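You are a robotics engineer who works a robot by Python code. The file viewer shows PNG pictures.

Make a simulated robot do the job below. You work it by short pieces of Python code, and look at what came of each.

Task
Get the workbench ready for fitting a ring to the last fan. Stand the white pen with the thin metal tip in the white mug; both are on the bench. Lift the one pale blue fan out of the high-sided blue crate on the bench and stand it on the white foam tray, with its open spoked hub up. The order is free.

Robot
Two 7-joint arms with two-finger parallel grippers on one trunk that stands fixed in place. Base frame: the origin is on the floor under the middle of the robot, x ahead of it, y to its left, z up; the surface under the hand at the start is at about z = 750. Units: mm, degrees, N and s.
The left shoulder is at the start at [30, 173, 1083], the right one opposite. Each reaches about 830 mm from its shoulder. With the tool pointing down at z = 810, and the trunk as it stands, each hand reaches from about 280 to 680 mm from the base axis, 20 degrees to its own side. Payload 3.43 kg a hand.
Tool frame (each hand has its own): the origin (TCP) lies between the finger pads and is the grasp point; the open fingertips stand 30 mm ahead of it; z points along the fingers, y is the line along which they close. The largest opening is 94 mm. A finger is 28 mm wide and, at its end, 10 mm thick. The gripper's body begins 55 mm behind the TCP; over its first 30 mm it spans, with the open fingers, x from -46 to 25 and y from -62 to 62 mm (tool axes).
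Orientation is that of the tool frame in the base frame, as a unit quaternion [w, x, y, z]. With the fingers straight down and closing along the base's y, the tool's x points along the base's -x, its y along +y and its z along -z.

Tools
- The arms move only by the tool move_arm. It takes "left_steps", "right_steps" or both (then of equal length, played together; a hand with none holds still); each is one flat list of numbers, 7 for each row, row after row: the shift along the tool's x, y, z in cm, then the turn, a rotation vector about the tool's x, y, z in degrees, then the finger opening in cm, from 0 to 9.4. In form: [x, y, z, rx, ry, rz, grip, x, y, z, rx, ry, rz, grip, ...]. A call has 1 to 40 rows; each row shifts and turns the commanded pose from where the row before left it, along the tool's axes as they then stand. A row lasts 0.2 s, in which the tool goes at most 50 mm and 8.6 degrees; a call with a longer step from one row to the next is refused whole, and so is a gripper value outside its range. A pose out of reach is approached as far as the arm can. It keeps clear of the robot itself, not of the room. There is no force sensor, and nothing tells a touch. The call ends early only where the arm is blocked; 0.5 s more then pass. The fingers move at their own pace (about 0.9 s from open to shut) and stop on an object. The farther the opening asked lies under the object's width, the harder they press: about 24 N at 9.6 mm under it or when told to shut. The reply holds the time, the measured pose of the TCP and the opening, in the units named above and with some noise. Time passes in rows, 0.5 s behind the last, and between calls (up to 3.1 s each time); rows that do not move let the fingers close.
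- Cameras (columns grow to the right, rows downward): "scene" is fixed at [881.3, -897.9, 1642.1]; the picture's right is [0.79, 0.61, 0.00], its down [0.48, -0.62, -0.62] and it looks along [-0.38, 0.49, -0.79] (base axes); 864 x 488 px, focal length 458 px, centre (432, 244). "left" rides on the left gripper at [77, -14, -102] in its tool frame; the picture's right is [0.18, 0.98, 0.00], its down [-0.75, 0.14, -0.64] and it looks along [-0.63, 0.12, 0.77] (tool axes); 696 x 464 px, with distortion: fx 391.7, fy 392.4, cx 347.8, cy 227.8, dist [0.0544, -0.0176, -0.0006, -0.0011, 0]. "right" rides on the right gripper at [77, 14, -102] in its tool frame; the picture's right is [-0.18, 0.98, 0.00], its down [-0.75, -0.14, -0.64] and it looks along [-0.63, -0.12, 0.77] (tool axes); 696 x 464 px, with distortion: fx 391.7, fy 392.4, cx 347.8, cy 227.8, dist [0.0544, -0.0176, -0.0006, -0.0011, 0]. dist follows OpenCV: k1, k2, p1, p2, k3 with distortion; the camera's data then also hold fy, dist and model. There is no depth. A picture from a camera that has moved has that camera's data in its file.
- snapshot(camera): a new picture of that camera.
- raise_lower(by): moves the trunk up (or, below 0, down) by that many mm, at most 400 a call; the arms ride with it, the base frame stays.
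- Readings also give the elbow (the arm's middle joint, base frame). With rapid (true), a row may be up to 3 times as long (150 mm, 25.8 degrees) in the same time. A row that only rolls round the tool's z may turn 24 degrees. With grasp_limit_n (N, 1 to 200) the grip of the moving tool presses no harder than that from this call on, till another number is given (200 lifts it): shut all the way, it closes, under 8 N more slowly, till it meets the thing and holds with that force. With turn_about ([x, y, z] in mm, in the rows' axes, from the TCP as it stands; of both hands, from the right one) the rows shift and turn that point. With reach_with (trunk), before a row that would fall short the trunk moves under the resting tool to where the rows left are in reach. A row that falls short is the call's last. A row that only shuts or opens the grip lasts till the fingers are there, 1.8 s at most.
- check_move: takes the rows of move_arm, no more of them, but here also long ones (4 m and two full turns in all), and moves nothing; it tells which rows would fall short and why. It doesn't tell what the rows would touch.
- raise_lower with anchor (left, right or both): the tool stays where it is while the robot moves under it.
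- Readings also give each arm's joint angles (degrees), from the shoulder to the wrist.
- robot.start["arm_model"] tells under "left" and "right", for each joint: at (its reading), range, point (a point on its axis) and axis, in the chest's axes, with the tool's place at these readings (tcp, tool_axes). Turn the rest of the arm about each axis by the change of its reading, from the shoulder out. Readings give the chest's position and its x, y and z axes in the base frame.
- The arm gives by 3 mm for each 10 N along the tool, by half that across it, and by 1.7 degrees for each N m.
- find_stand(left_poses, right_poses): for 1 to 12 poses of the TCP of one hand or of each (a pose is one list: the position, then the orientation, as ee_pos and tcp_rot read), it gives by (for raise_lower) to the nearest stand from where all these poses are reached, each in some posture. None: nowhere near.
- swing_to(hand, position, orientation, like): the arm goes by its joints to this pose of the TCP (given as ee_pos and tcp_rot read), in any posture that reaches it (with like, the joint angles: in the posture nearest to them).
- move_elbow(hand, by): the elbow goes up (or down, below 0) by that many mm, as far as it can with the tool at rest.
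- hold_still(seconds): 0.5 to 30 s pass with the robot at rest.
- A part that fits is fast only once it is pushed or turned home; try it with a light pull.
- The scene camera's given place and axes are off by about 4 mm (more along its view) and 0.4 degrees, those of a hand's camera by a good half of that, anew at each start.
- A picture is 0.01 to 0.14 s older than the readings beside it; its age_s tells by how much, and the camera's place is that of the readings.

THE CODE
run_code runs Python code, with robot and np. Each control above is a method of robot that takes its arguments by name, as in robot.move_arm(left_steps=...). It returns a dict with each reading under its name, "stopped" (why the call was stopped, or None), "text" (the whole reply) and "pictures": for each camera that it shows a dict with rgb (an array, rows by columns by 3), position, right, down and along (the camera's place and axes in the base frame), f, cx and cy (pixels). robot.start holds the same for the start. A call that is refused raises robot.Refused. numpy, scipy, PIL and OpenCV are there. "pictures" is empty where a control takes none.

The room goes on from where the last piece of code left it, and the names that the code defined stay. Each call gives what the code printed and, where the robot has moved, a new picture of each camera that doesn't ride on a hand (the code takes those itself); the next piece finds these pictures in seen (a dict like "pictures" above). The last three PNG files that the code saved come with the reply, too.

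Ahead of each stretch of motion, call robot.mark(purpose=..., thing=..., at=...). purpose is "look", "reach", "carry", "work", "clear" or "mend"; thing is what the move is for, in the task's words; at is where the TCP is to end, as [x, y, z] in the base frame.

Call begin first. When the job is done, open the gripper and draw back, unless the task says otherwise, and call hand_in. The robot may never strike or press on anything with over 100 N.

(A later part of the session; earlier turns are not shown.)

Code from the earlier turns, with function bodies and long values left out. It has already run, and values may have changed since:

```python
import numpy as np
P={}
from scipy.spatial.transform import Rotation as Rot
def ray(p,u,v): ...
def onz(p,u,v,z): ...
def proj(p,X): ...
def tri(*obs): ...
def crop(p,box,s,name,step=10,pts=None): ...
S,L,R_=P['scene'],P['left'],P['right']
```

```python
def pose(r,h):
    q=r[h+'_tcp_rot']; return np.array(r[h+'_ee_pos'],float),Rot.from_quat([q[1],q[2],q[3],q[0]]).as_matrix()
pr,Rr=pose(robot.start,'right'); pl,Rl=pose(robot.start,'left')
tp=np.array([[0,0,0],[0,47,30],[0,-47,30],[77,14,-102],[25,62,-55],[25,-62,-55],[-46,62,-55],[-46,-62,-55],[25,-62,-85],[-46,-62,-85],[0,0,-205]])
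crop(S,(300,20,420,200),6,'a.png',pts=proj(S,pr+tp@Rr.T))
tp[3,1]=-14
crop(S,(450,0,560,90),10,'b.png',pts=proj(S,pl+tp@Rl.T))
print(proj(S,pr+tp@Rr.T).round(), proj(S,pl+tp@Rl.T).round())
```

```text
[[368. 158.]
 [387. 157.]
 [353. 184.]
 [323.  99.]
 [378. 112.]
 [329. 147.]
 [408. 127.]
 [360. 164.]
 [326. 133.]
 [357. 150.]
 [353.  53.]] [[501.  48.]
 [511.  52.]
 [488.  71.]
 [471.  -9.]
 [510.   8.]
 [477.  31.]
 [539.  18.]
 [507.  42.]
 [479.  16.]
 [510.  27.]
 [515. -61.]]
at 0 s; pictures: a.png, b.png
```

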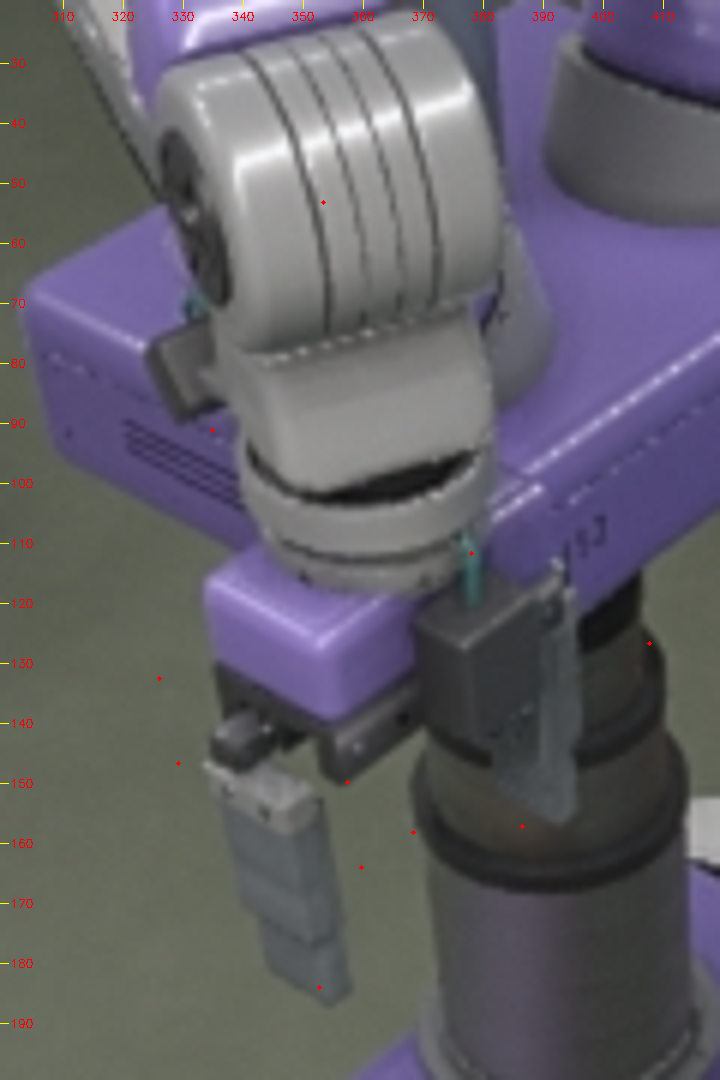

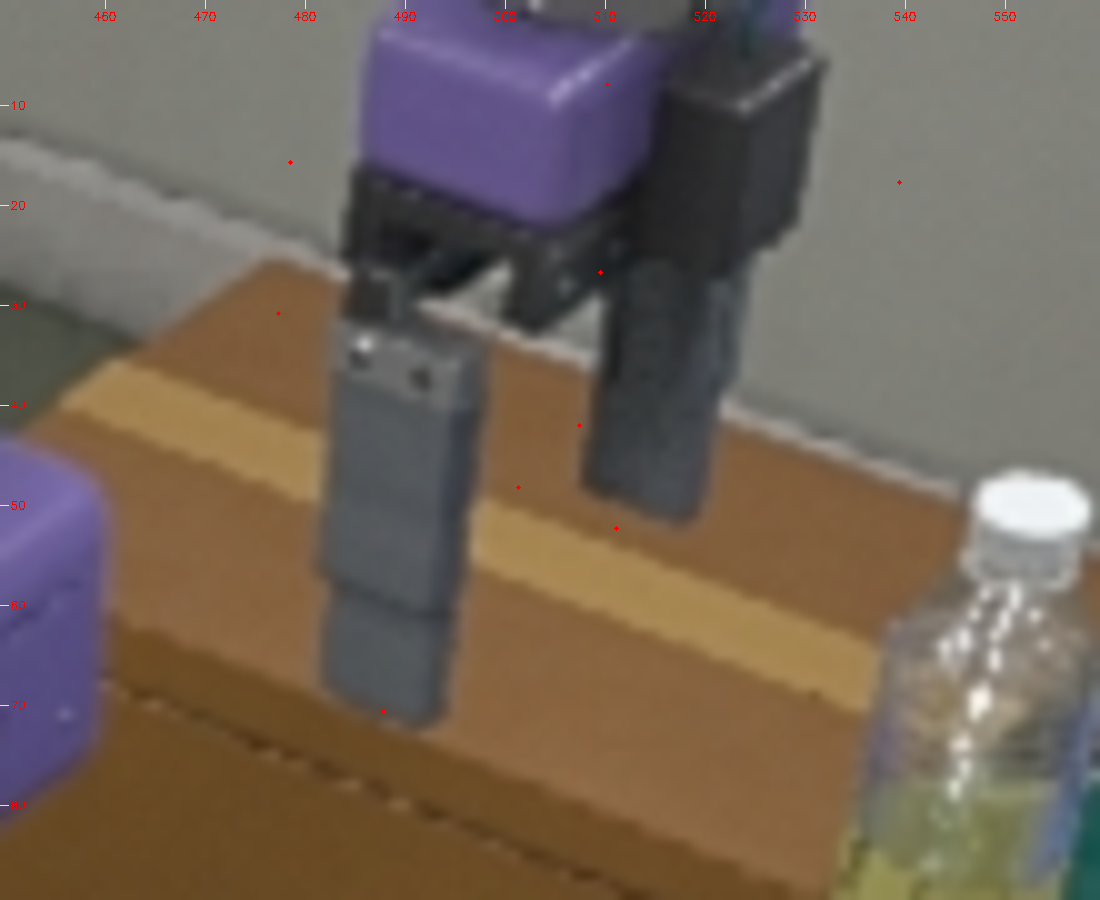

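```python
from scipy.optimize import least_squares
def adj(p,d):
    # d: shift and turn in the camera's own axes
    M=np.stack([p['right'],p['down'],p['along']],1)
    U,_,Vt=np.linalg.svd(M); M=U@Vt
    M2=M@Rot.from_rotvec(np.radians(d[3:])).as_matrix()
    q=dict(p); q['position']=np.array(p['position'])+M@d[:3]; q['right'],q['down'],q['along']=M2.T
    return q
IM={'S0':('scene',S),'L0':('left',L),'R0':('right',R_)}
OBS={
'tFR':[('S0',470.8,271.2),('L0',60.5,92),('R0',449.7,172.5)],
'tFL':[('S0',501,200),('L0',268,74),('R0',685,77.5)],
'tNR':[('S0',403,249),('R0',396.5,35.5)],
'tNRb':[('S0',403.5,254),('R0',394.5,31)],
'pFR':[('S0',466,262),('L0',72,74.5),('R0',462,152.5)],
'pFM':[('S0',481.3,227),('L0',169,65.5),('R0',567.5,110)],
'pNR':[('S0',416.5,246),('R0',427,51)],
'tip':[('S0',484,212),('L0',201.5,60.5),('R0',614.5,92)],
'neck':[('S0',472,212),('L0',181.5,33),('R0',602.5,70.5)],
'd1':[('S0',475.7,239),('L0',145.5,61.5),('R0',533.3,115.3)],
'd2':[('S0',476.3,232),('L0',161,54.7),('R0',552,102.7)],
'yel':[('S0',303.8,316.5),('R0',115,14)],
'yel2':[('S0',323.5,490),('R0',89.5,253)][1:]+[],
'dome1':[('S0',331.3,300),('R0',167.5,78.5)],
'dome2':[('S0',362.5,276),('R0',259,73)],
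'dome3':[('S0',388.2,291.5),('R0',286,141.5)],
'dome4':[('S0',403,312.5),('R0',284,189)],
'dome5':[('S0',428.7,322.7),('R0',309,226)],
'dome6':[('S0',413.8,345.5),('R0',264.5,238)],
'crb':[('S0',526.5,225),('L0',255.5,134.5),('R0',633,149)],
'cri':[('S0',536.5,193.5),('L0',233,191)],
'green':[('S0',521.3,149.5),('L0',471.5,42.5)],
'label':[('S0',516.7,156),('L0',444,41.5)],
}
del OBS['yel2']
def bundle():
    keys=list(OBS); cams=['scene','left','right']
    X0=np.array([tri(*[(IM[i][1],u,v) for i,u,v in OBS[k]])[0] for k in keys])
    sig=np.array([[3,3,5,.3,.3,.3],[2,2,2,.2,.2,.2],[2,2,2,.2,.2,.2]])
    def f(x):
        D=x[:18].reshape(3,6);X=x[18:].reshape(-1,3);r=list((D/sig).ravel())
        A={i:adj(p,D[cams.index(c)]) for i,(c,p) in IM.items()}
        for k,Xk in zip(keys,X):
            for i,u,v in OBS[k]:
                r+=list((proj(A[i],Xk)[0]-[u,v])/(0.5 if i[0]=='S' else 0.9))
        return np.array(r)
    s=least_squares(f,np.r_[np.zeros(18),X0.ravel()],loss='soft_l1')
    D=dict(zip(cams,s.x[:18].reshape(3,6)));X=dict(zip(keys,s.x[18:].reshape(-1,3)))
    print('rms',np.sqrt((s.fun[18:]**2).mean()))
    for c in cams: print(c,D[c].round(2))
    for k in keys: print(k,X[k].round(1),[np.round(proj(adj(IM[i][1],D[IM[i][0]]),X[k])[0]-[u,v],1).tolist() for i,u,v in OBS[k]])
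    return D,X
D,X=bundle()
Sa,La,Ra=adj(S,D['scene']),adj(L,D['left']),adj(R_,D['right'])
def circ(c,r,n=48):
    t=np.linspace(0,2*np.pi,n,endpoint=False); return np.array(c)+np.stack([r*np.cos(t),r*np.sin(t),0*t],1)
def fitcirc(obs,x0):
    def f(x):
        return [np.linalg.norm(onz(p,u,v,x[2])[:2]-x[:2])-x[3] for p,uv in obs for u,v in uv]
    s=least_squares(f,x0); return s.x.round(1),np.abs(s.fun).max().round(1)
mugS=[(301.3,373),(327,349),(346.7,367),(321.5,391.8),(308,356.5),(341,354.5),(340,383),(307,386.5)]
mugR=[(56.7,207),(84,188),(140,228),(114,246.2),(120,199),(70,230.5),(64,192.5),(134,240.5)]
print('mug outer rim',fitcirc([(Sa,mugS),(Ra,mugR)],[524,-753,846,40]))
fanS=[(585.3,195),(575.5,186.2),(582,189),(576,202.5),(583,200)]
fanL=[(304,214),(344.2,216),(324,199.8),(324.5,231.2),(309.5,225.5),(338.5,226.5),(338,204.5),(310,203.5)]
print('fan',fitcirc([(Sa,fanS),(La,fanL)],[670,-50,823,25]))
```

```text
rms 0.30965736283629575
scene [ 1.28  1.12  5.37 -0.3  -0.02 -0.21]
left [ 0.41  0.98  0.58 -0.12  0.07  0.06]
right [-1.37 -0.52 -1.54  0.04 -0.16 -0.01]
tFR [ 585.9 -372.7  771.6] [[-0.4, -0.0], [0.3, 0.0], [-0.1, 0.4]]
tFL [ 519.  -140.8  770.2] [[-0.2, 0.0], [0.1, 0.2], [0.0, 0.0]]
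tNR [ 423.1 -419.4  771.2] [[-0.2, 0.1], [0.2, 0.1]]
tNRb [ 423.8 -419.7  752.2] [[-0.2, 0.1], [0.2, 0.1]]
pFR [ 562.8 -356.8  769. ] [[0.1, 0.3], [-0.3, -0.6], [0.7, 0.2]]
pFM [ 530.8 -248.9  771.6] [[-0.3, 0.1], [0.1, 0.2], [0.1, 0.0]]
pNR [ 442.5 -391.8  770.6] [[0.0, -0.0], [-0.0, -0.0]]
tip [ 514.5 -211.4  781.6] [[0.4, 0.3], [-0.8, 0.1], [0.5, -0.5]]
neck [ 490.  -228.8  782.2] [[0.4, -0.3], [-0.0, -0.2], [-0.3, -0.0]]
d1 [ 536.5 -278.8  758.9] [[-0.1, -0.1], [0.2, 0.2], [-0.3, -0.0]]
d2 [ 525.3 -260.7  759.5] [[-0.2, 0.0], [0.1, 0.3], [0.1, -0.0]]
yel [ 362.  -682.2  751. ] [[0.1, 0.0], [-0.1, -0.0]]
dome1 [ 411.5 -633.8  808. ] [[0.1, 0.0], [-0.1, -0.1]]
dome2 [ 421.3 -549.5  808. ] [[0.1, -0.0], [-0.2, -0.1]]
dome3 [ 491.6 -545.   808.6] [[0.1, -0.0], [-0.2, -0.1]]
dome4 [ 548.4 -564.1  807.9] [[-0.0, 0.0], [0.0, 0.0]]
dome5 [ 605.1 -550.   809.1] [[0.2, -0.1], [-0.5, -0.2]]
dome6 [ 613.1 -608.1  810.6] [[-0.1, 0.0], [0.2, 0.1]]
crb [ 608.3 -155.5  749.8] [[-0.1, -0.2], [0.3, 0.2], [-0.4, 0.0]]
cri [ 615.1 -159.2  870.7] [[0.2, -0.1], [-0.2, -0.3]]
green [449.1  80.7 752.7] [[-0.2, 0.1], [0.1, 0.2]]
label [453.4  49.8 751.9] [[0.1, -0.0], [-0.0, -0.1]]
mug outer rim (array([ 526.7, -756.1,  845.1,   40.2]), np.float64(1.2))
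fan (array([672.4, -52.2, 818.6,  26.7]), np.float64(2.3))
at 0 s; pictures: none, as the robot has not moved
```

```python
tip=X['tip'].copy(); 
end=onz(Sa,422.5,211,781.5); print('pen end',end,np.linalg.norm(end-tip))
for uv in [(445,207.7),(445,215),(425,207.8),(425,214.2)]: print(onz(Sa,*uv,781.5))
e1=onz(Ra,557,22.5,781.5);e2=onz(Ra,578.5,11,781.5);print('seam edges',e1,e2,np.linalg.norm(e1-e2))
d=(tip-end);d[2]=0;d/=np.linalg.norm(d);print(d,np.degrees(np.arctan2(d[1],d[0])))
print('mug floor',fitcirc([(Sa,[(315.7,386),(318,379.3),(324,373),(332,370.3),(342,372)])],[526.7,-756,757,36]))
for uv in [(240,175.5),(400,200),(240,188.5),(400,212),(217.5,200),(219.5,270),(231,200),(231,270)]: print(uv,onz(La,*uv,871).round(1))
for uv in [(531.5,253.5),(546,260.5),(553,250)]: print('post',onz(Sa,*uv,753).round())
print('tNL',onz(Sa,439.5,182.5,771))
mug=np.array([526.7,-756.1,845])
crop(Sa,(280,335,380,435),8,'a.png',pts=proj(Sa,np.r_[circ(mug,40.2),circ(mug,36.5),circ([*mug[:2],756],36),circ([*mug[:2],750],39)]))
crop(Ra,(30,130,200,270),6,'b.png',pts=proj(Ra,np.r_[circ(mug,40.2),circ(mug,36.5),circ([*mug[:2],750],39)]))
crop(La,(200,120,400,280),6,'c.png',pts=proj(La,np.r_[circ([672.4,-52.2,818.6],26),circ([672.4,-52.2,753],26)]))
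```

```text
pen end [ 389.94360597 -303.3420759   781.5       ] 154.81638137292387
[ 427.54636274 -259.67588228  781.5       ]
[ 442.28533055 -279.21807218  781.5       ]
[ 388.13401576 -291.0323384   781.5       ]
[ 401.52268007 -307.82989302  781.5       ]
seam edges [ 437.9157486  -277.36610508  781.5       ] [ 432.14896145 -260.40414742  781.5       ] 17.915463765145034
[0.80464696 0.59375355 0.        ] 36.42382629246933
mug floor (array([ 880.8, -895.2, 1637.2,    0. ]), np.float64(0.0))
(240, 175.5) [ 593.5 -151.6  871. ]
(400, 200) [593.1  25.3 871. ]
(240, 188.5) [ 610.4 -151.5  871. ]
(400, 212) [609.6  29.9 871. ]
(217.5, 200) [ 630.8 -175.9  871. ]
(219.5, 270) [ 745.1 -176.1  871. ]
(231, 200) [ 628.  -161.2  871. ]
(231, 270) [ 742.5 -161.5  871. ]
post [ 666. -229.  753.]
post [ 703. -225.  753.]
post [ 701. -187.  753.]
tNL [ 355.76108164 -188.46379665  771.        ]
at 0 s; pictures: a.png, b.png, c.png
```

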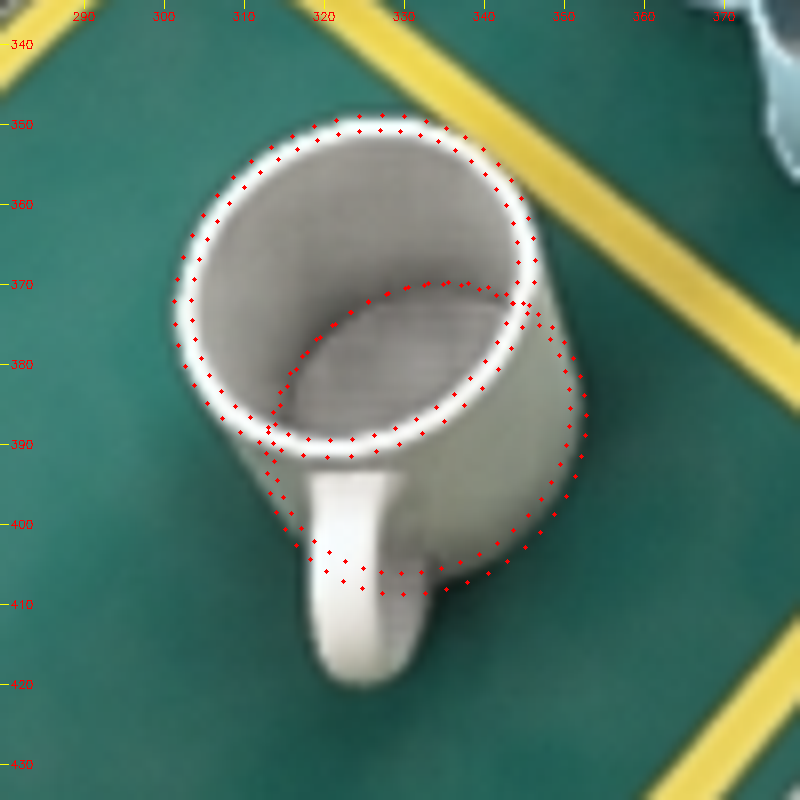

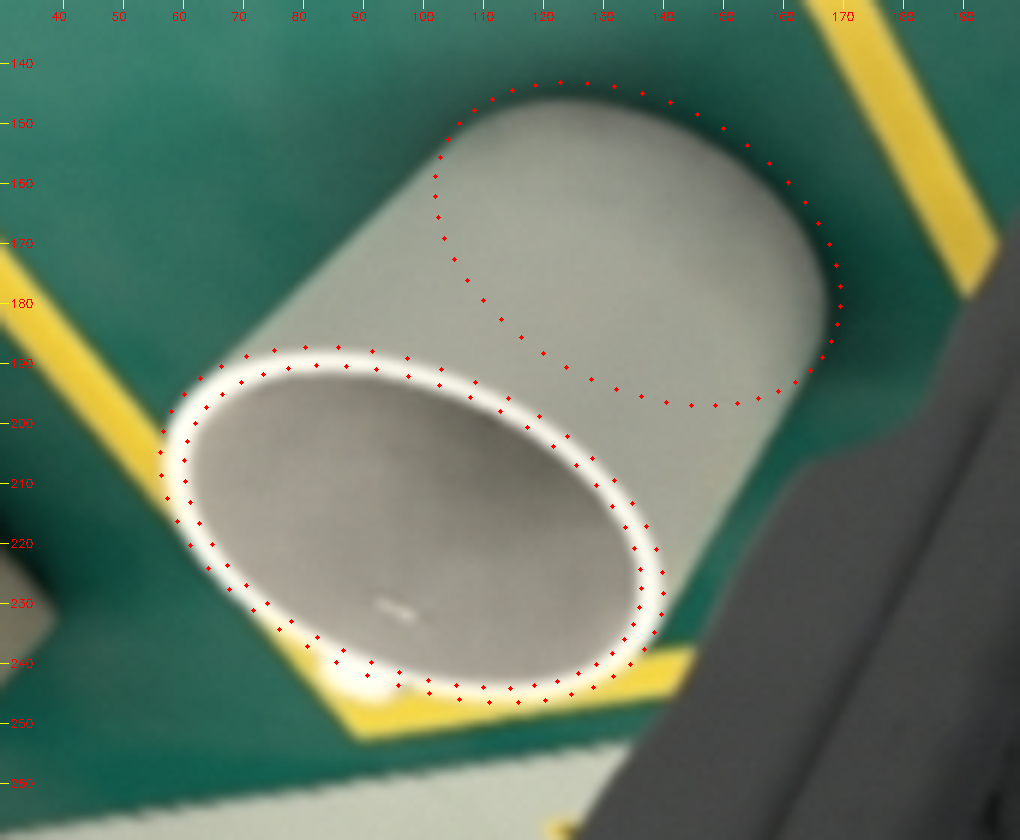

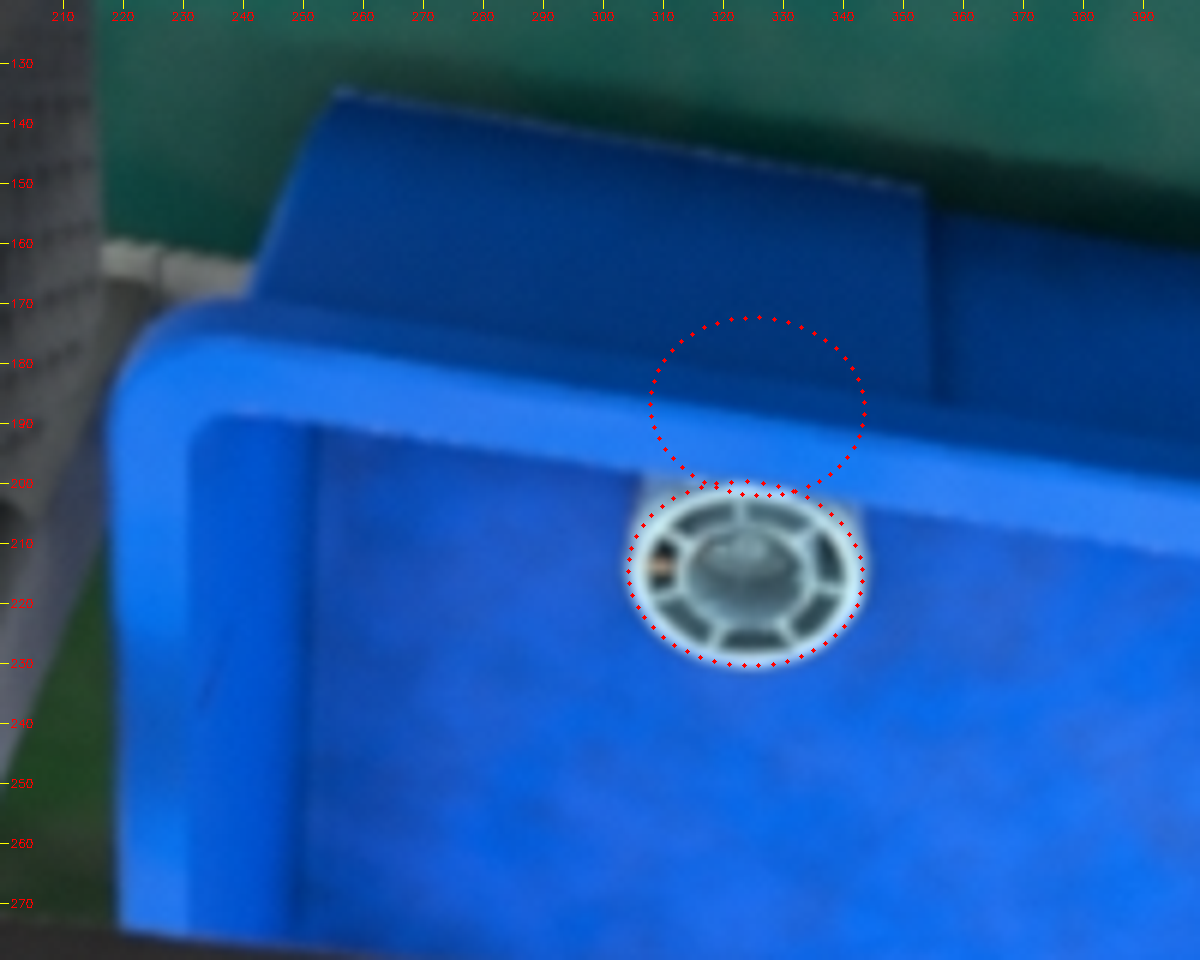

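```python
from scipy.spatial.transform import Slerp
Z=np.array([0,0,1.])
def az(a): a=np.radians(a); return np.array([np.cos(a),np.sin(a),0])
def Rtool(yaw,tilt):
    # fingers down, tilted toward azimuth yaw, camera on the trailing side
    d=az(yaw);t=np.radians(tilt);z=np.sin(t)*d-np.cos(t)*Z;x=-np.cos(t)*d-np.sin(t)*Z
    return np.stack([x,np.cross(z,x),z],1)
def quat(Rm):
    q=Rot.from_matrix(Rm).as_quat(); return [float(q[3]),*map(float,q[:3])]
def rows(start,poses):
    p,Rm=start;out=[]
    for q,Q,g in poses:
        out+=list(Rm.T@(q-p)/10)+list(np.degrees(Rot.from_matrix(Rm.T@Q).as_rotvec()))+[g/10]
        p,Rm=q,Q
    return [round(float(v),4) for v in out]
AM=robot.start['arm_model']
def fk(h,q,chest=np.array([0,0,1083.2])):
    m=AM[h];T=np.eye(4);pts=[]
    for a0,a,pt,ax in zip(m['at'],q,m['point'],m['axis']):
        pts.append(T[:3,:3]@pt+T[:3,3]+chest)
        ax=np.array(ax)/np.linalg.norm(ax);Rj=Rot.from_rotvec(ax*np.radians(a-a0)).as_matrix()
        A=np.eye(4);A[:3,:3]=Rj;A[:3,3]=pt-Rj@pt;T=T@A
    return T[:3,:3]@m['tcp']+T[:3,3]+chest,T[:3,:3]@np.array(m['tool_axes']).T,pts
def ik(h,p,Rm,q0,w=0.05):
    rg=np.array(AM[h]['range'])
    def f(q):
        a,B,_=fk(h,q); return np.r_[a-p,np.degrees(Rot.from_matrix(Rm.T@B).as_rotvec())*3,(q-q0)*w]
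    s=least_squares(f,np.clip(q0,rg[:,0]+.1,rg[:,1]-.1),bounds=(rg[:,0],rg[:,1])); return s.x,np.abs(s.fun[:6]).max()
penyaw=36.4
Rg=Rtool(penyaw,15); pg=end+22*d; pg[2]=805.6
tip_t=Rg.T@(tip-pg); dir_t=Rg.T@d; print(tip_t,dir_t)
def Rpen(hand_az,lean_vec):
    # pen points down along lean_vec; the hand points toward hand_az
    def fr(a,b):
        b=b-a*(a@b);b/=np.linalg.norm(b);return np.stack([a,b,np.cross(a,b)],1)
    return fr(lean_vec/np.linalg.norm(lean_vec),az(hand_az))@fr(dir_t,np.array([0,0,1.])).T
q0=np.array(robot.start['right_joint angles'])
qg,e=ik('right',pg,Rg,q0); print(qg.round(),e)
for ha in [-45,-55,-65,-75]:
    Rv=Rpen(ha,-Z); pv=np.array([*mug[:2],870])-Rv@tip_t
    sl=Slerp([0,1],Rot.from_matrix([Rg,Rv])); q=qg; 
    print(ha,'angle',np.degrees(Rot.from_matrix(Rg.T@Rv).magnitude()).round(),pv.round())
    for t in np.linspace(0,1,11):
        p=(pg+[0,0,100])*(1-t)+pv*t
        q,e=ik('right',p,sl(t).as_matrix(),q)
        if round(t*10)%2==0: print('  ',q.round(),round(e,1),fk('right',q)[2][3].round(),(p+sl(t).as_matrix()@tip_t).round())
    r=robot.check_move(right_steps=rows((pr,Rr),[(pg+[0,0,80],Rg,45),(pg,Rg,45),(pg+[0,0,100],Rg,0),(pv,Rv,0),(pv-[0,0,112],Rv,0)]))
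    print(r['text'])
```

```text
[-1.22072937e+02  5.52313178e-02  5.75805735e+01] [-9.65925743e-01  4.15847240e-04  2.58819023e-01]
[ 27.  37.   1. 119. -32.   9. -34.] 0.09338690403580185
-45 angle 125.0 [ 510. -739. 1003.]
   [ 30.  22.  10. 121. -24.  23. -39.] 0.0 [ 166. -338. 1327.] [ 515. -211.  882.]
   [ 24.  22.   1. 112. -44.  31. -43.] 0.0 [ 173. -330. 1329.] [ 511. -290.  869.]
   [ 21.  25.  -7. 106. -66.  31. -46.] 0.0 [ 183. -329. 1323.] [ 506. -386.  856.]
   [ 22.  28. -13. 100. -98.  26. -40.] 0.1 [ 196. -338. 1308.] [ 505. -499.  849.]
   [  37.   33.   -6.   91. -141.   25.  -26.] 0.1 [ 193. -378. 1275.] [ 511. -625.  852.]
   [  78.   54.   55.   71. -164.   26.  -70.] 0.8 [ 114. -479. 1154.] [ 527. -756.  870.]
every row is in reach
-55 angle 119.0 [ 513. -736. 1003.]
   [ 30.  22.  10. 121. -24.  23. -39.] 0.0 [ 166. -338. 1327.] [ 515. -211.  882.]
   [ 24.  23.   1. 111. -43.  34. -42.] 0.0 [ 176. -330. 1327.] [ 513. -292.  867.]
   [ 21.  26.  -6. 103. -63.  36. -47.] 0.0 [ 191. -328. 1318.] [ 510. -389.  854.]
   [ 20.  30. -13.  97. -87.  32. -46.] 0.0 [ 208. -333. 1303.] [ 508. -501.  847.]
   [  27.   36.  -15.   88. -121.   28.  -35.] 0.1 [ 219. -357. 1273.] [ 513. -626.  852.]
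   [  42.   44.   -8.   71. -160.   27.  -24.] 0.1 [ 213. -404. 1218.] [ 527. -756.  870.]
every row is in reach
-65 angle 114.0 [ 517. -734. 1003.]
   [ 30.  22.  10. 121. -24.  23. -39.] 0.0 [ 166. -338. 1327.] [ 515. -211.  882.]
   [ 24.  24.   2. 109. -42.  36. -42.] 0.0 [ 180. -330. 1324.] [ 515. -293.  866.]
   [ 21.  28.  -5. 100. -59.  41. -47.] 0.0 [ 199. -328. 1313.] [ 513. -391.  852.]
   [ 20.  33. -12.  92. -78.  39. -50.] 0.0 [ 220. -331. 1294.] [ 512. -504.  846.]
   [  22.   39.  -19.   83. -103.   34.  -46.] 0.0 [ 239. -344. 1263.] [ 516. -627.  851.]
   [  32.   48.  -20.   67. -134.   30.  -35.] 0.0 [ 248. -378. 1211.] [ 527. -756.  870.]
every row is in reach
-75 angle 109.0 [ 520. -733. 1003.]
   [ 30.  22.  10. 121. -24.  23. -39.] 0.0 [ 166. -338. 1327.] [ 515. -211.  882.]
   [ 23.  25.   2. 108. -40.  38. -41.] 0.0 [ 183. -330. 1322.] [ 517. -295.  865.]
   [ 20.  30.  -4.  96. -56.  46. -47.] 0.0 [ 207. -328. 1307.] [ 516. -394.  851.]
   [ 19.  36. -11.  86. -72.  47. -53.] 0.0 [ 232. -330. 1283.] [ 516. -506.  845.]
   [ 21.  43. -19.  76. -89.  42. -55.] 0.0 [ 255. -338. 1248.] [ 518. -628.  851.]
   [  27.   54.  -26.   59. -109.   34.  -51.] 0.0 [ 272. -361. 1191.] [ 527. -756.  870.]
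every row is in reach
at 0 s; pictures: scene
```

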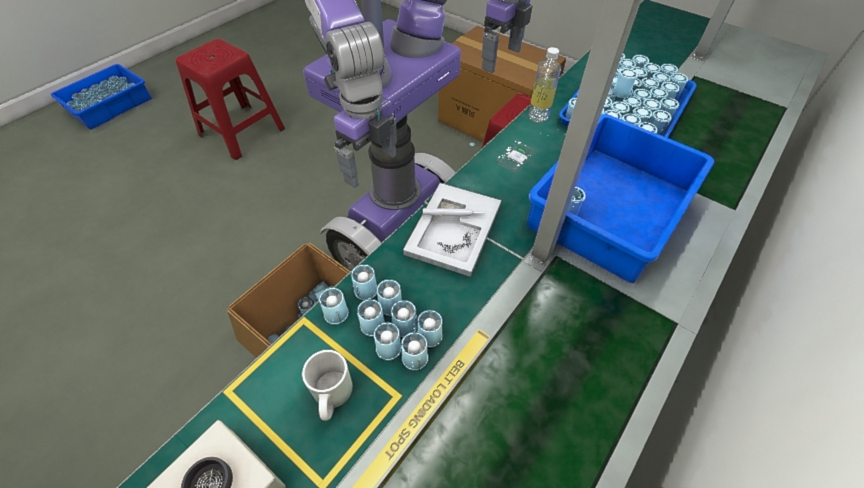

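```python
from scipy.interpolate import PchipInterpolator
CMD={'right':(pr.copy(),Rtool(0,0),94.),'left':(pl.copy(),Rtool(0,0),94.)}
def plan(h,ways,vmax=38,wmax=7,nmin=3,start=None):
    # smooth path through waypoints (pos,R,grip), eased at both ends
    W=[start or CMD[h]]+ways
    Ps=np.array([w[0] for w in W]);Rs=Rot.from_matrix([w[1] for w in W]);G=np.array([w[2] for w in W],float)
    c=np.r_[0,np.cumsum([max(np.linalg.norm(Ps[i+1]-Ps[i])/vmax,np.degrees((Rs[i].inv()*Rs[i+1]).magnitude())/wmax,1e-3) for i in range(len(W)-1)])]
    fp=PchipInterpolator(c,Ps) if len(W)>2 else (lambda s:Ps[0]+(Ps[1]-Ps[0])*s/c[1]);sl=Slerp(c,Rs)
    n=max(nmin,int(np.ceil(c[-1]))+2)
    while True:
        k=np.arange(n)+.5; v=np.minimum(1,np.minimum(k,n-k)/2.2); s=np.minimum(np.cumsum(v)/v.sum()*c[-1],c[-1])
        out=[(np.array(fp(x)),sl(x).as_matrix(),float(np.interp(x,c,G))) for x in s]
        a=np.array(rows(W[0][:2],out)).reshape(-1,7)
        if np.linalg.norm(a[:,:3],axis=1).max()<4.8 and np.linalg.norm(a[:,3:6],axis=1).max()<8.4: return out
        n+=1
def go(h,path,**kw):
    global last
    r=robot.move_arm(**{h+'_steps':rows(CMD[h][:2],path)},**kw); last=r
    CMD[h]=path[-1]; p,Rm=pose(r,h)
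    print('t',r['time_s'],'stopped',r['stopped'],'pos',p,'err',(p-CMD[h][0]).round(1),'rot err',np.degrees(Rot.from_matrix(Rm@CMD[h][1].T).as_rotvec()).round(1),'grip',r[h+'_gripper_width'],'q',r[h+'_joint angles'],'elbow',r[h+'_elbow'],'chest',r['chest position'])
    if r['stopped']: print(r['text'])
    return r
def snap(c):
    r=robot.snapshot(camera=c); return r['pictures'][c]
pre=pg-Rg[:,2]*70
path=plan('right',[(pre,Rg,50)])
print(len(path),robot.check_move(right_steps=rows(CMD['right'][:2],path))['text'])
robot.mark(purpose='reach',thing='white pen with the thin metal tip',at=pg.round().tolist())
r=go('right',path)
R1=snap('right'); R1a=adj(R1,D['right'])
ax_=np.array([end+d*s for s in range(0,156,10)]+[tip])
crop(R1,(0,0,696,464),2,'a.png',step=50,pts=proj(R1a,np.r_[ax_,[X[k] for k in ['pNR','pFM','pFR','tFL','tFR','tNR','d1','d2']]]))
```

```text
9 every row is in reach
t 2.5 stopped None pos [ 392.7 -302.7  873.1] err [-0.4 -1.7 -0.1] rot err [-0.2 -0.1  0.1] grip 54.2 q [29.5, 24.8, 4.4, 123.3, -22.1, 17.4, -44.3] elbow [176.9, -340.2, 1315.2] chest [0.1, -0.9, 1083.2]
at 3 s; pictures: scene, a.png
```

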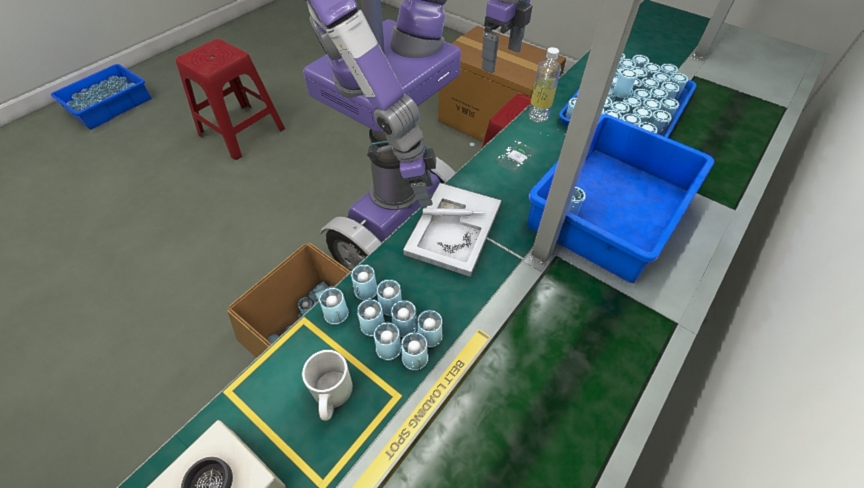

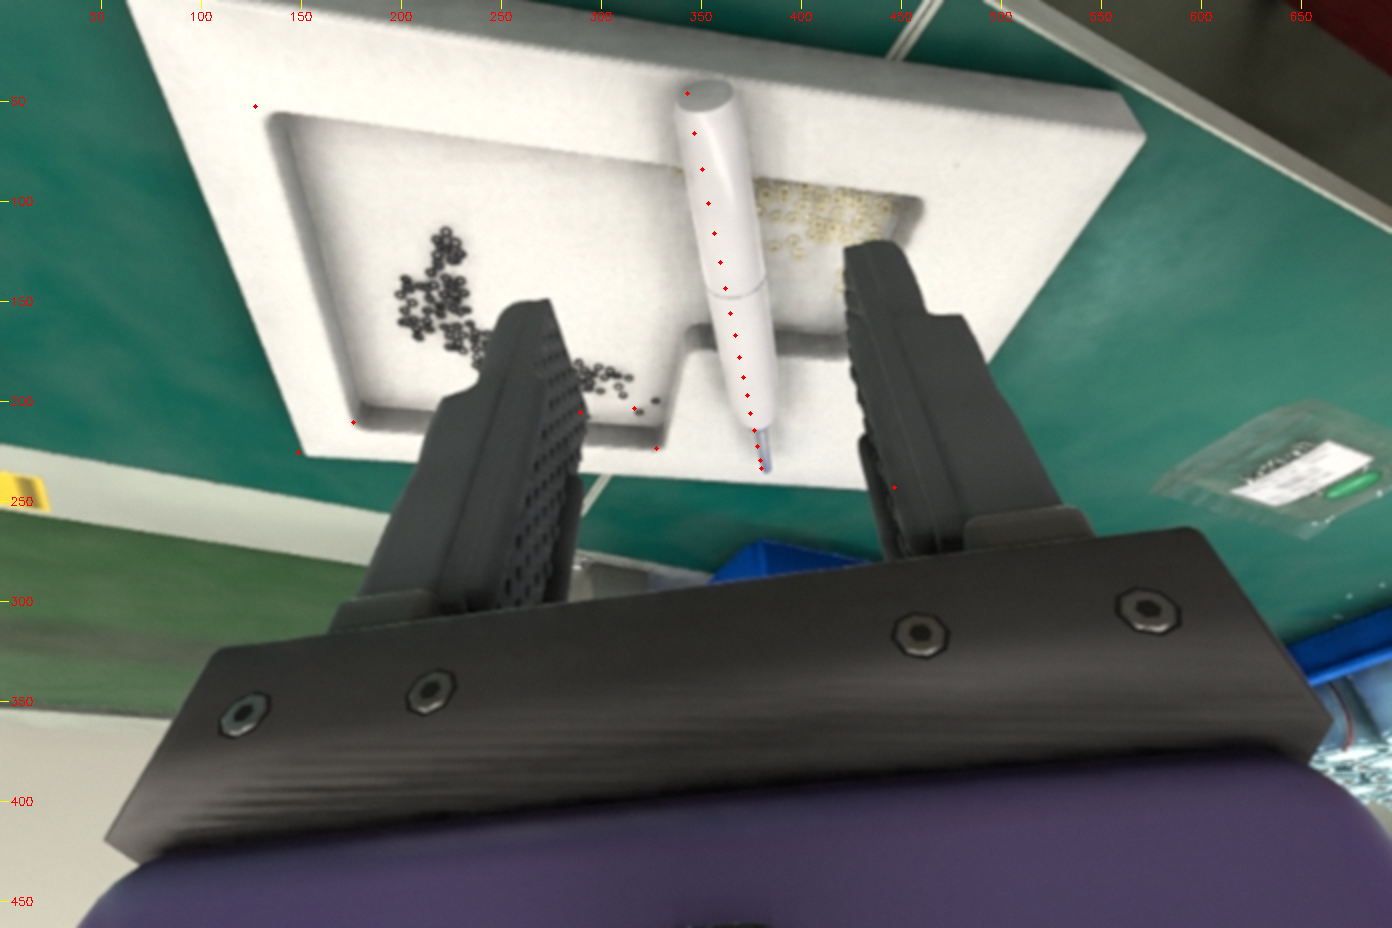

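```python
def snapavg(c,n=5):
    ps=[snap(c) for _ in range(n)]; q=dict(ps[-1])
    for k in ['position','right','down','along']: q[k]=np.mean([p[k] for p in ps],0)
    print(c,'pos',q['position'].round(1),'sd',np.std([p['position'] for p in ps],0).round(2))
    q['rgb']=np.mean([p['rgb'] for p in ps],0).astype(np.uint8); return q
print(R1['position'])
R1=snapavg('right')
crop(R1,(300,20,480,250),5,'a.png')
crop(R1,(110,40,350,250),5,'b.png')
S1=snapavg('scene'); crop(S1,(395,160,515,285),8,'c.png')
```

```text
[ 303.5 -350.2  953.2]
right pos [ 303.5 -350.2  953.2] sd [0. 0. 0.]
scene pos [ 881.3 -897.9 1642.1] sd [0. 0. 0.]
at 3 s; pictures: a.png, b.png, c.png
```

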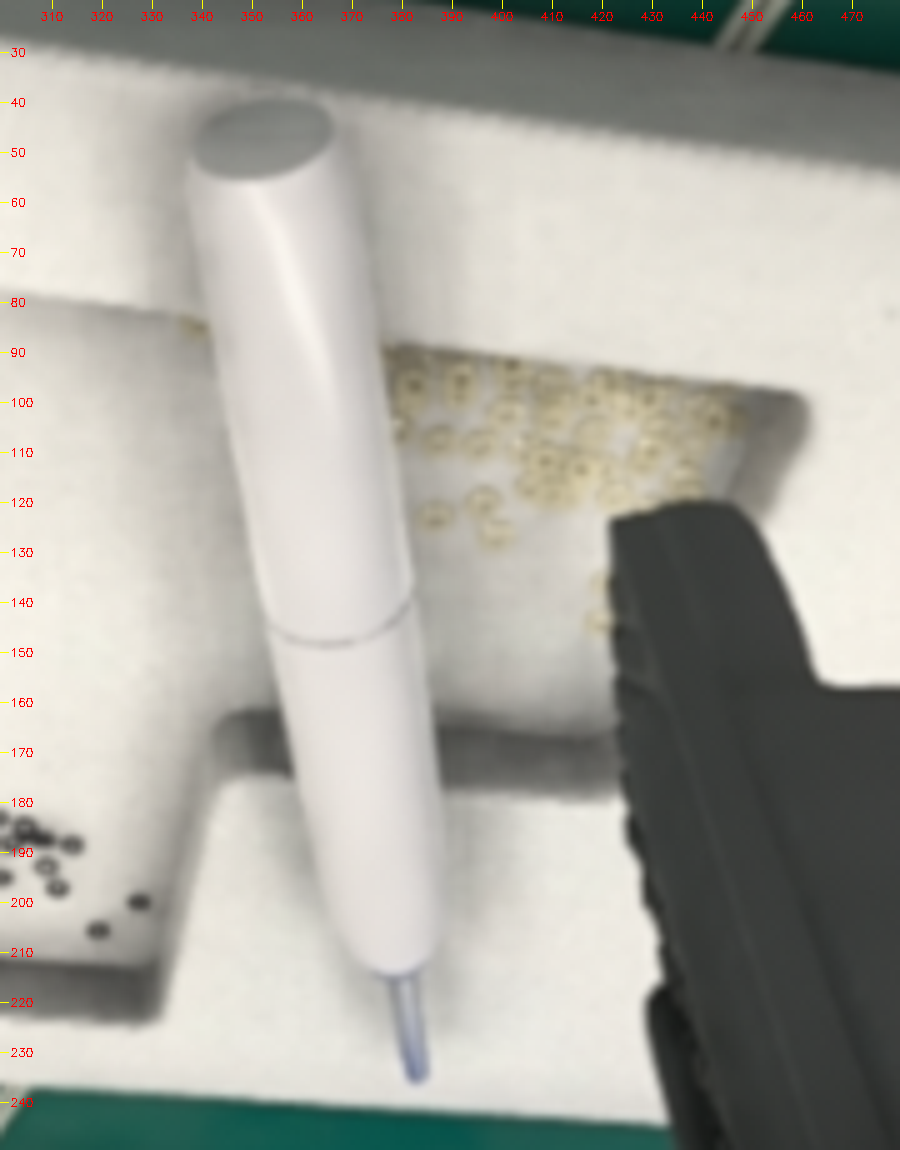

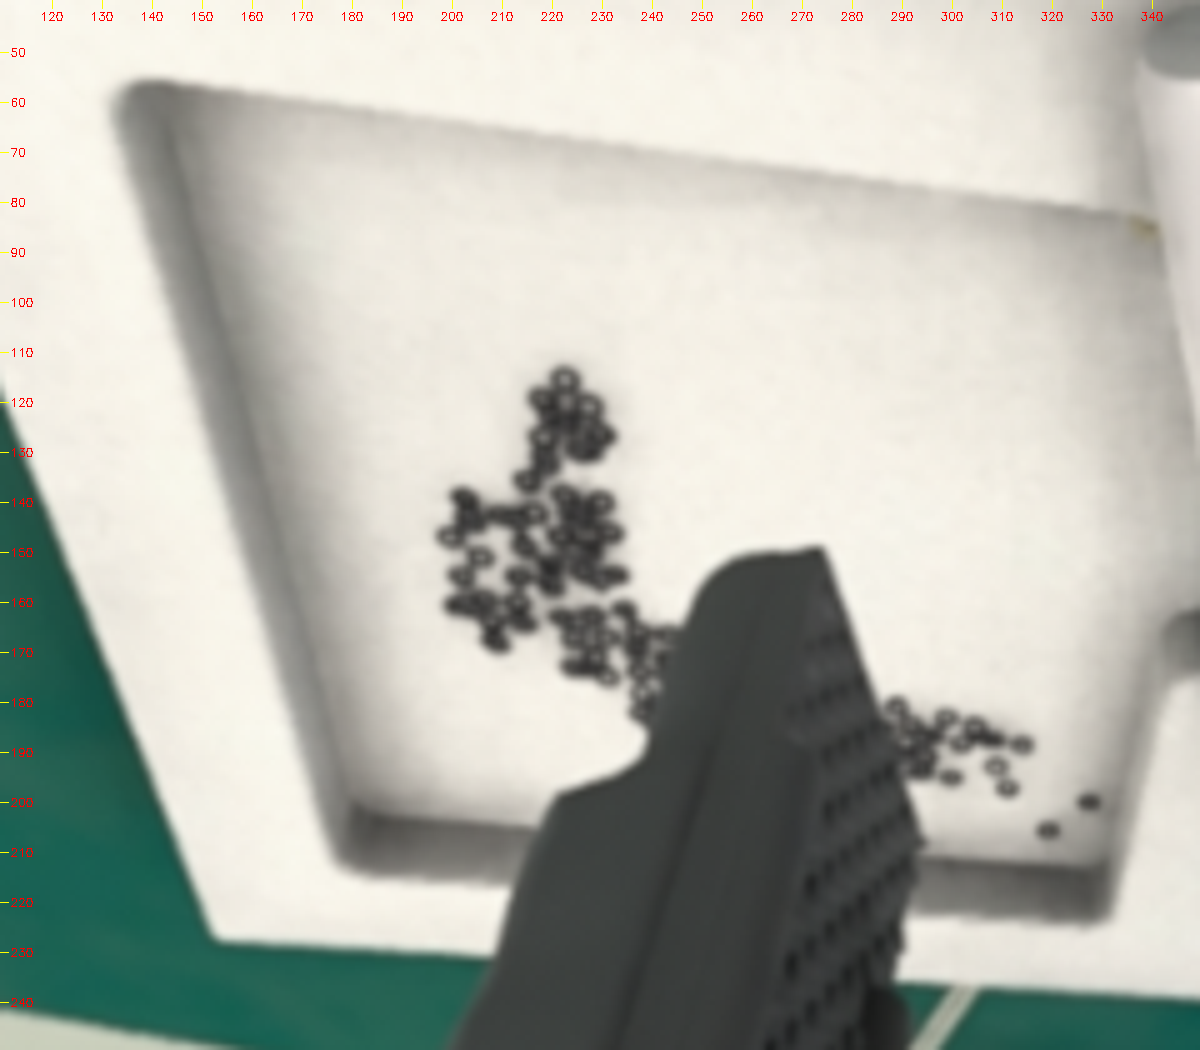

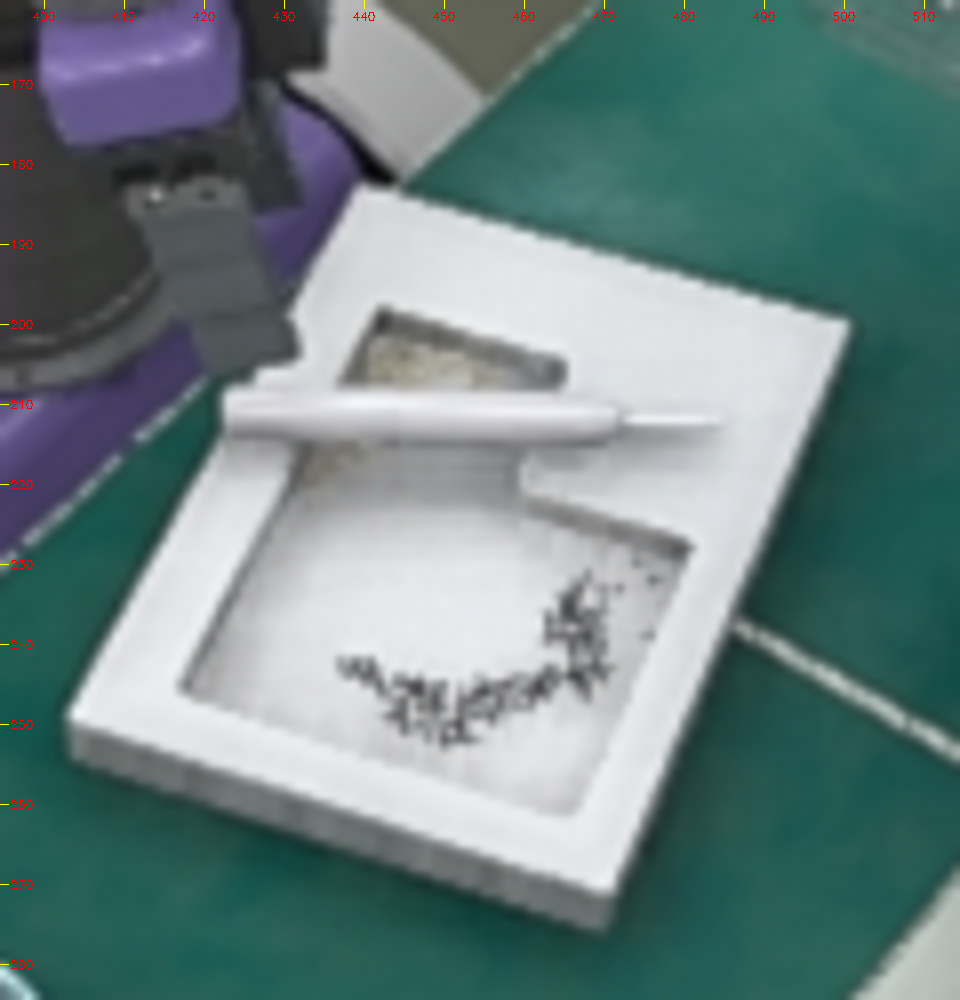

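```python
IM['R1']=('right',R1)
OBS['tFR'].append(('R1',152.3,227.5));OBS['pFR'].append(('R1',177.5,214));OBS['pFM'].append(('R1',331.5,224));OBS['pNR'].append(('R1',133,56.5))
OBS['d2'].append(('R1',319.3,205.7));OBS['tip'].append(('R1',383,235.5));OBS['neck'].append(('R1',379.5,211.5))
OBS['d3']=[('R1',327.4,200),('R0',556.5,94),('L0',162.5,47)]
OBS['end']=[('S0',422.7,211),('R1',352,47.3)]
OBS['tNL']=[('S0',439,182.7),('R1',573,68)]
OBS['green'].append(('R1',675,242));OBS['label'].append(('R1',651,236))
def bundle():
    keys=list(OBS); cams=['scene','left','right']; hi=[i for i in IM if i[0]!='S']
    X0=np.array([tri(*[(IM[i][1],u,v) for i,u,v in OBS[k]])[0] for k in keys])
    sig=np.array([[3,3,5,.3,.3,.3],[2,2,2,.2,.2,.2],[2,2,2,.2,.2,.2]]); m=18+6*len(hi)
    def cam(x):
        D=x[:18].reshape(3,6);E=dict(zip(hi,x[18:m].reshape(-1,6)))
        return {i:adj(p,D[cams.index(c)]+E.get(i,0)) for i,(c,p) in IM.items()}
    def f(x):
        X=x[m:].reshape(-1,3);r=list((x[:18].reshape(3,6)/sig).ravel())+list((x[18:m].reshape(-1,6)/[.6,.6,.6,.1,.1,.1]).ravel())
        A=cam(x)
        for k,Xk in zip(keys,X):
            for i,u,v in OBS[k]:
                r+=list((proj(A[i],Xk)[0]-[u,v])/(0.5 if i[0]=='S' else 1.0))
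        return np.array(r)
    s=least_squares(f,np.r_[np.zeros(m),X0.ravel()],loss='soft_l1')
    D=dict(zip(cams,s.x[:18].reshape(3,6)));X=dict(zip(keys,s.x[m:].reshape(-1,3)));A=cam(s.x)
    print('rms',np.sqrt((s.fun[m:]**2).mean()))
    for c in cams: print(c,D[c].round(2))
    print(dict(zip(hi,s.x[18:m].reshape(-1,6).round(2).tolist())))
    for k in keys: print(k,X[k].round(1),[np.round(proj(A[i],X[k])[0]-[u,v],1).tolist() for i,u,v in OBS[k]])
    return D,X,A
D,X,A=bundle()
print('mug outer rim',fitcirc([(A['S0'],mugS),(A['R0'],mugR)],[524,-753,846,40]))
print('fan',fitcirc([(A['S0'],fanS),(A['L0'],fanL)],[670,-50,823,25]))
for a,b in [((337.7,52),(366.5,44)),((342,84),(375,80)),((353.5,144),(382.5,139))]:
    e1=onz(A['R1'],*a,X['end'][2]);e2=onz(A['R1'],*b,X['end'][2]);print((e1+e2)/2,np.linalg.norm(e1-e2))
```

```text
rms 0.32323977846213536
scene [ 0.89  0.96  5.31 -0.18 -0.04 -0.19]
left [ 1.28  0.63 -0.05 -0.08  0.05  0.1 ]
right [-1.68 -1.19 -3.64  0.05 -0.06  0.04]
{'L0': [0.1, 0.05, -0.0, -0.02, 0.01, 0.02], 'R0': [0.1, -0.01, -0.09, 0.0, 0.01, 0.0], 'R1': [-0.23, -0.08, -0.07, 0.01, -0.02, 0.01]}
tFR [ 584.2 -371.3  772.6] [[-0.3, -0.1], [0.4, 0.2], [0.1, 0.3], [-0.1, -0.1]]
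tFL [ 517.3 -139.6  771.9] [[-0.2, -0.0], [0.3, 0.1], [-0.1, 0.2]]
tNR [ 421.3 -418.3  772.5] [[-0.2, 0.1], [0.3, 0.1]]
tNRb [ 422.  -418.6  753.6] [[-0.2, 0.1], [0.3, 0.1]]
pFR [ 561.1 -356.2  771.2] [[0.1, 0.2], [-1.5, -0.2], [0.5, 0.8], [0.6, -0.4]]
pFM [ 529.  -247.3  772.2] [[-0.2, 0.1], [0.6, -0.0], [0.2, -0.4], [-0.6, 0.5]]
pNR [ 440.8 -390.5  771.8] [[0.1, -0.0], [0.3, 0.1], [-0.1, -0.2]]
tip [ 512.7 -210.2  783.3] [[0.4, 0.3], [-0.9, -0.0], [0.6, -0.4], [-0.0, -0.1]]
neck [ 488.2 -227.5  782.8] [[0.4, -0.1], [0.2, -0.7], [-0.6, -0.3], [-0.1, 0.5]]
d1 [ 534.8 -277.5  760.1] [[-0.0, -0.1], [0.2, 0.1], [-0.3, -0.0]]
d2 [ 523.6 -259.4  760.9] [[-0.2, 0.0], [0.0, 0.3], [0.1, 0.0], [-0.0, -0.1]]
yel [ 360.2 -681.   752.1] [[0.1, 0.0], [-0.1, -0.0]]
dome1 [ 409.7 -632.8  809. ] [[0.1, 0.0], [-0.1, -0.1]]
dome2 [ 419.5 -548.5  809.2] [[0.1, -0.0], [-0.1, -0.0]]
dome3 [ 489.8 -544.   809.6] [[0.1, -0.0], [-0.2, -0.1]]
dome4 [ 546.7 -563.1  808.9] [[-0.0, 0.0], [0.0, 0.0]]
dome5 [ 603.4 -549.   810.1] [[0.2, -0.1], [-0.5, -0.2]]
dome6 [ 611.4 -607.1  811.5] [[-0.1, 0.0], [0.2, 0.1]]
crb [ 606.5 -154.3  751.3] [[-0.1, -0.2], [0.4, 0.3], [-0.6, 0.0]]
cri [ 613.3 -158.2  871.9] [[0.1, -0.0], [-0.1, -0.2]]
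green [448.   80.6 755.8] [[-0.2, 0.1], [-0.1, 0.6], [0.3, -0.2]]
label [451.8  50.2 754.6] [[0.0, -0.1], [0.1, -0.2], [-0.2, 0.1]]
d3 [ 514.4 -256.5  761.2] [[-0.0, 0.0], [-0.0, 0.0], [0.1, -0.1]]
end [ 387.3 -300.3  780.9] [[0.0, -0.0], [-0.0, -0.0]]
tNL [ 354.1 -189.4  774.1] [[0.0, -0.1], [-0.1, -0.1]]
mug outer rim (array([ 525. , -755.2,  845.8,   40.2]), np.float64(1.3))
fan (array([670.4, -51.4, 820.1,  26.8]), np.float64(2.2))
[ 387.6400814  -300.08302989  780.85141002] 13.753661826625637
[ 402.00441405 -289.24298682  780.85141002] 16.60689993163004
[ 434.39964534 -266.14385721  780.85141002] 17.15933198765117
at 3 s; pictures: none, as the robot has not moved
```

```python
rr=robot.snapshot(camera='right'); p1,Q1=pose(rr,'right'); g=rr['right_gripper_width']; print(p1,g)
for uv,s in [((421.8,123.3),1),((274.3,148.8),-1)]:
    for cam in [A['R1'],R1]:
        o,dd=ray(cam,*uv); o=Q1.T@(o-p1); dd=Q1.T@dd
        print((o+dd*(14-o[0])/dd[0]).round(1),(o+dd*(30-o[2])/dd[2]).round(1))
crop(S1,(395,160,455,220),14,'a.png',pts=proj(A['S0'],p1+np.array([[14,-g/2,30],[-14,-g/2,30],[14,-g/2-10,30],[-14,-g/2-10,30]])@Q1.T))
```

```text
Traceback (most recent call last):
  File "code13", line 2, in <module>
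    rr=robot.snapshot(camera='right'); p1,Q1=pose(rr,'right'); g=rr['right_gripper_width']; print(p1,g)
                                             ~~~~^^^^^^^^^^^^
  File "code6", line 3, in pose
    q=r[h+'_tcp_rot']; return np.array(r[h+'_ee_pos'],float),Rot.from_quat([q[1],q[2],q[3],q[0]]).as_matrix()
      ~^^^^^^^^^^^^^^
KeyError: 'right_tcp_rot'
at 3 s; pictures: none, as the robot has not moved
```

```python
print(rr.keys(), rr['text'])
def toolpose(p,h):
    # tool pose from a hand picture's (nominal) camera data
    p0,Q0=pose(robot.start,h); c0=P[h]
    M0=np.stack([c0['right'],c0['down'],c0['along']],1); M=np.stack([p['right'],p['down'],p['along']],1)
    Q=Rot.from_matrix(M@M0.T@Q0).as_matrix(); off=Q0.T@(np.array(c0['position'])-p0)
    return np.array(p['position'])-Q@off,Q
for h in ['left','right']:
    p0,Q0=pose(robot.start,h); print(h,Q0.T@(np.array(P[h]['position'])-p0))
p1,Q1=toolpose(R1,'right'); print(p1,(p1-CMD['right'][0]).round(1)); g=50
for uv,s in [((421.8,123.3),1),((274.3,148.8),-1)]:
    for cam in [A['R1'],R1]:
        o,dd=ray(cam,*uv); o=Q1.T@(o-p1); dd=Q1.T@dd
        print((o+dd*(14-o[0])/dd[0]).round(1),(o+dd*(30-o[2])/dd[2]).round(1))
crop(S1,(395,160,455,220),14,'a.png',pts=proj(A['S0'],p1+np.array([[14,-g/2,30],[-14,-g/2,30],[14,-g/2-10,30],[-14,-g/2-10,30]])@Q1.T))
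```

```text
dict_keys(['stopped', 'text', 'taken', 'pictures']) taken
left [  77.27084543  -14.65457085 -100.6       ]
right [  75.9   15.  -102.5]
[ 392.83137313 -302.99549021  873.93020733] [-0.2 -2.   0.7]
[14.  28.3 27.7] [12.9 28.6 30. ]
[14.  28.9 22.1] [10.1 29.8 30. ]
[ 14.  -26.7  27.8] [ 12.9 -27.4  30. ]
[ 14.  -23.   22.1] [ 10.1 -25.4  30. ]
at 3 s; pictures: a.png
```

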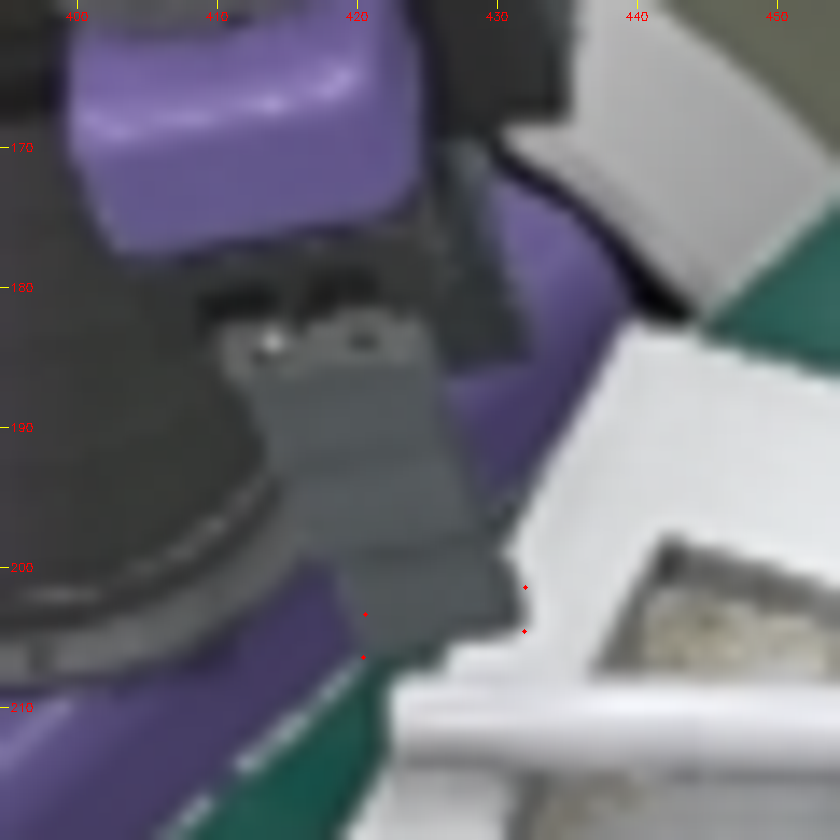

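```python
end=np.array([387.5,-300.2,781.2]); tip=np.array([512.7,-210.2,783.0]); d=az(35.7)
CMD['right']=(CMD['right'][0]+[-0.3,-1.8,0.3],CMD['right'][1],50.)
Rg=Rtool(35.7,10); pg=end+22*d; pg[2]=805.8
robot.mark(purpose='reach',thing='white pen with the thin metal tip',at=pg.round().tolist())
path=plan('right',[(pg+[-1,-1,28],Rg,44),(pg,Rg,40)],vmax=22)
print(len(path))
r=go('right',path)
R2=snap('right'); crop(R2,(0,0,696,464),2,'a.png',step=50)
```

```text
6
t 4.6 stopped None pos [ 405.9 -285.5  804.6] err [ 0.5  1.9 -1.2] rot err [ 0.   0.1 -0.2] grip 44.1 q [17.6, 38.1, -7.0, 118.2, -27.2, 12.2, -33.6] elbow [245.0, -320.7, 1275.5] chest [0.1, -0.9, 1083.2]
at 5 s; pictures: scene, a.png
```

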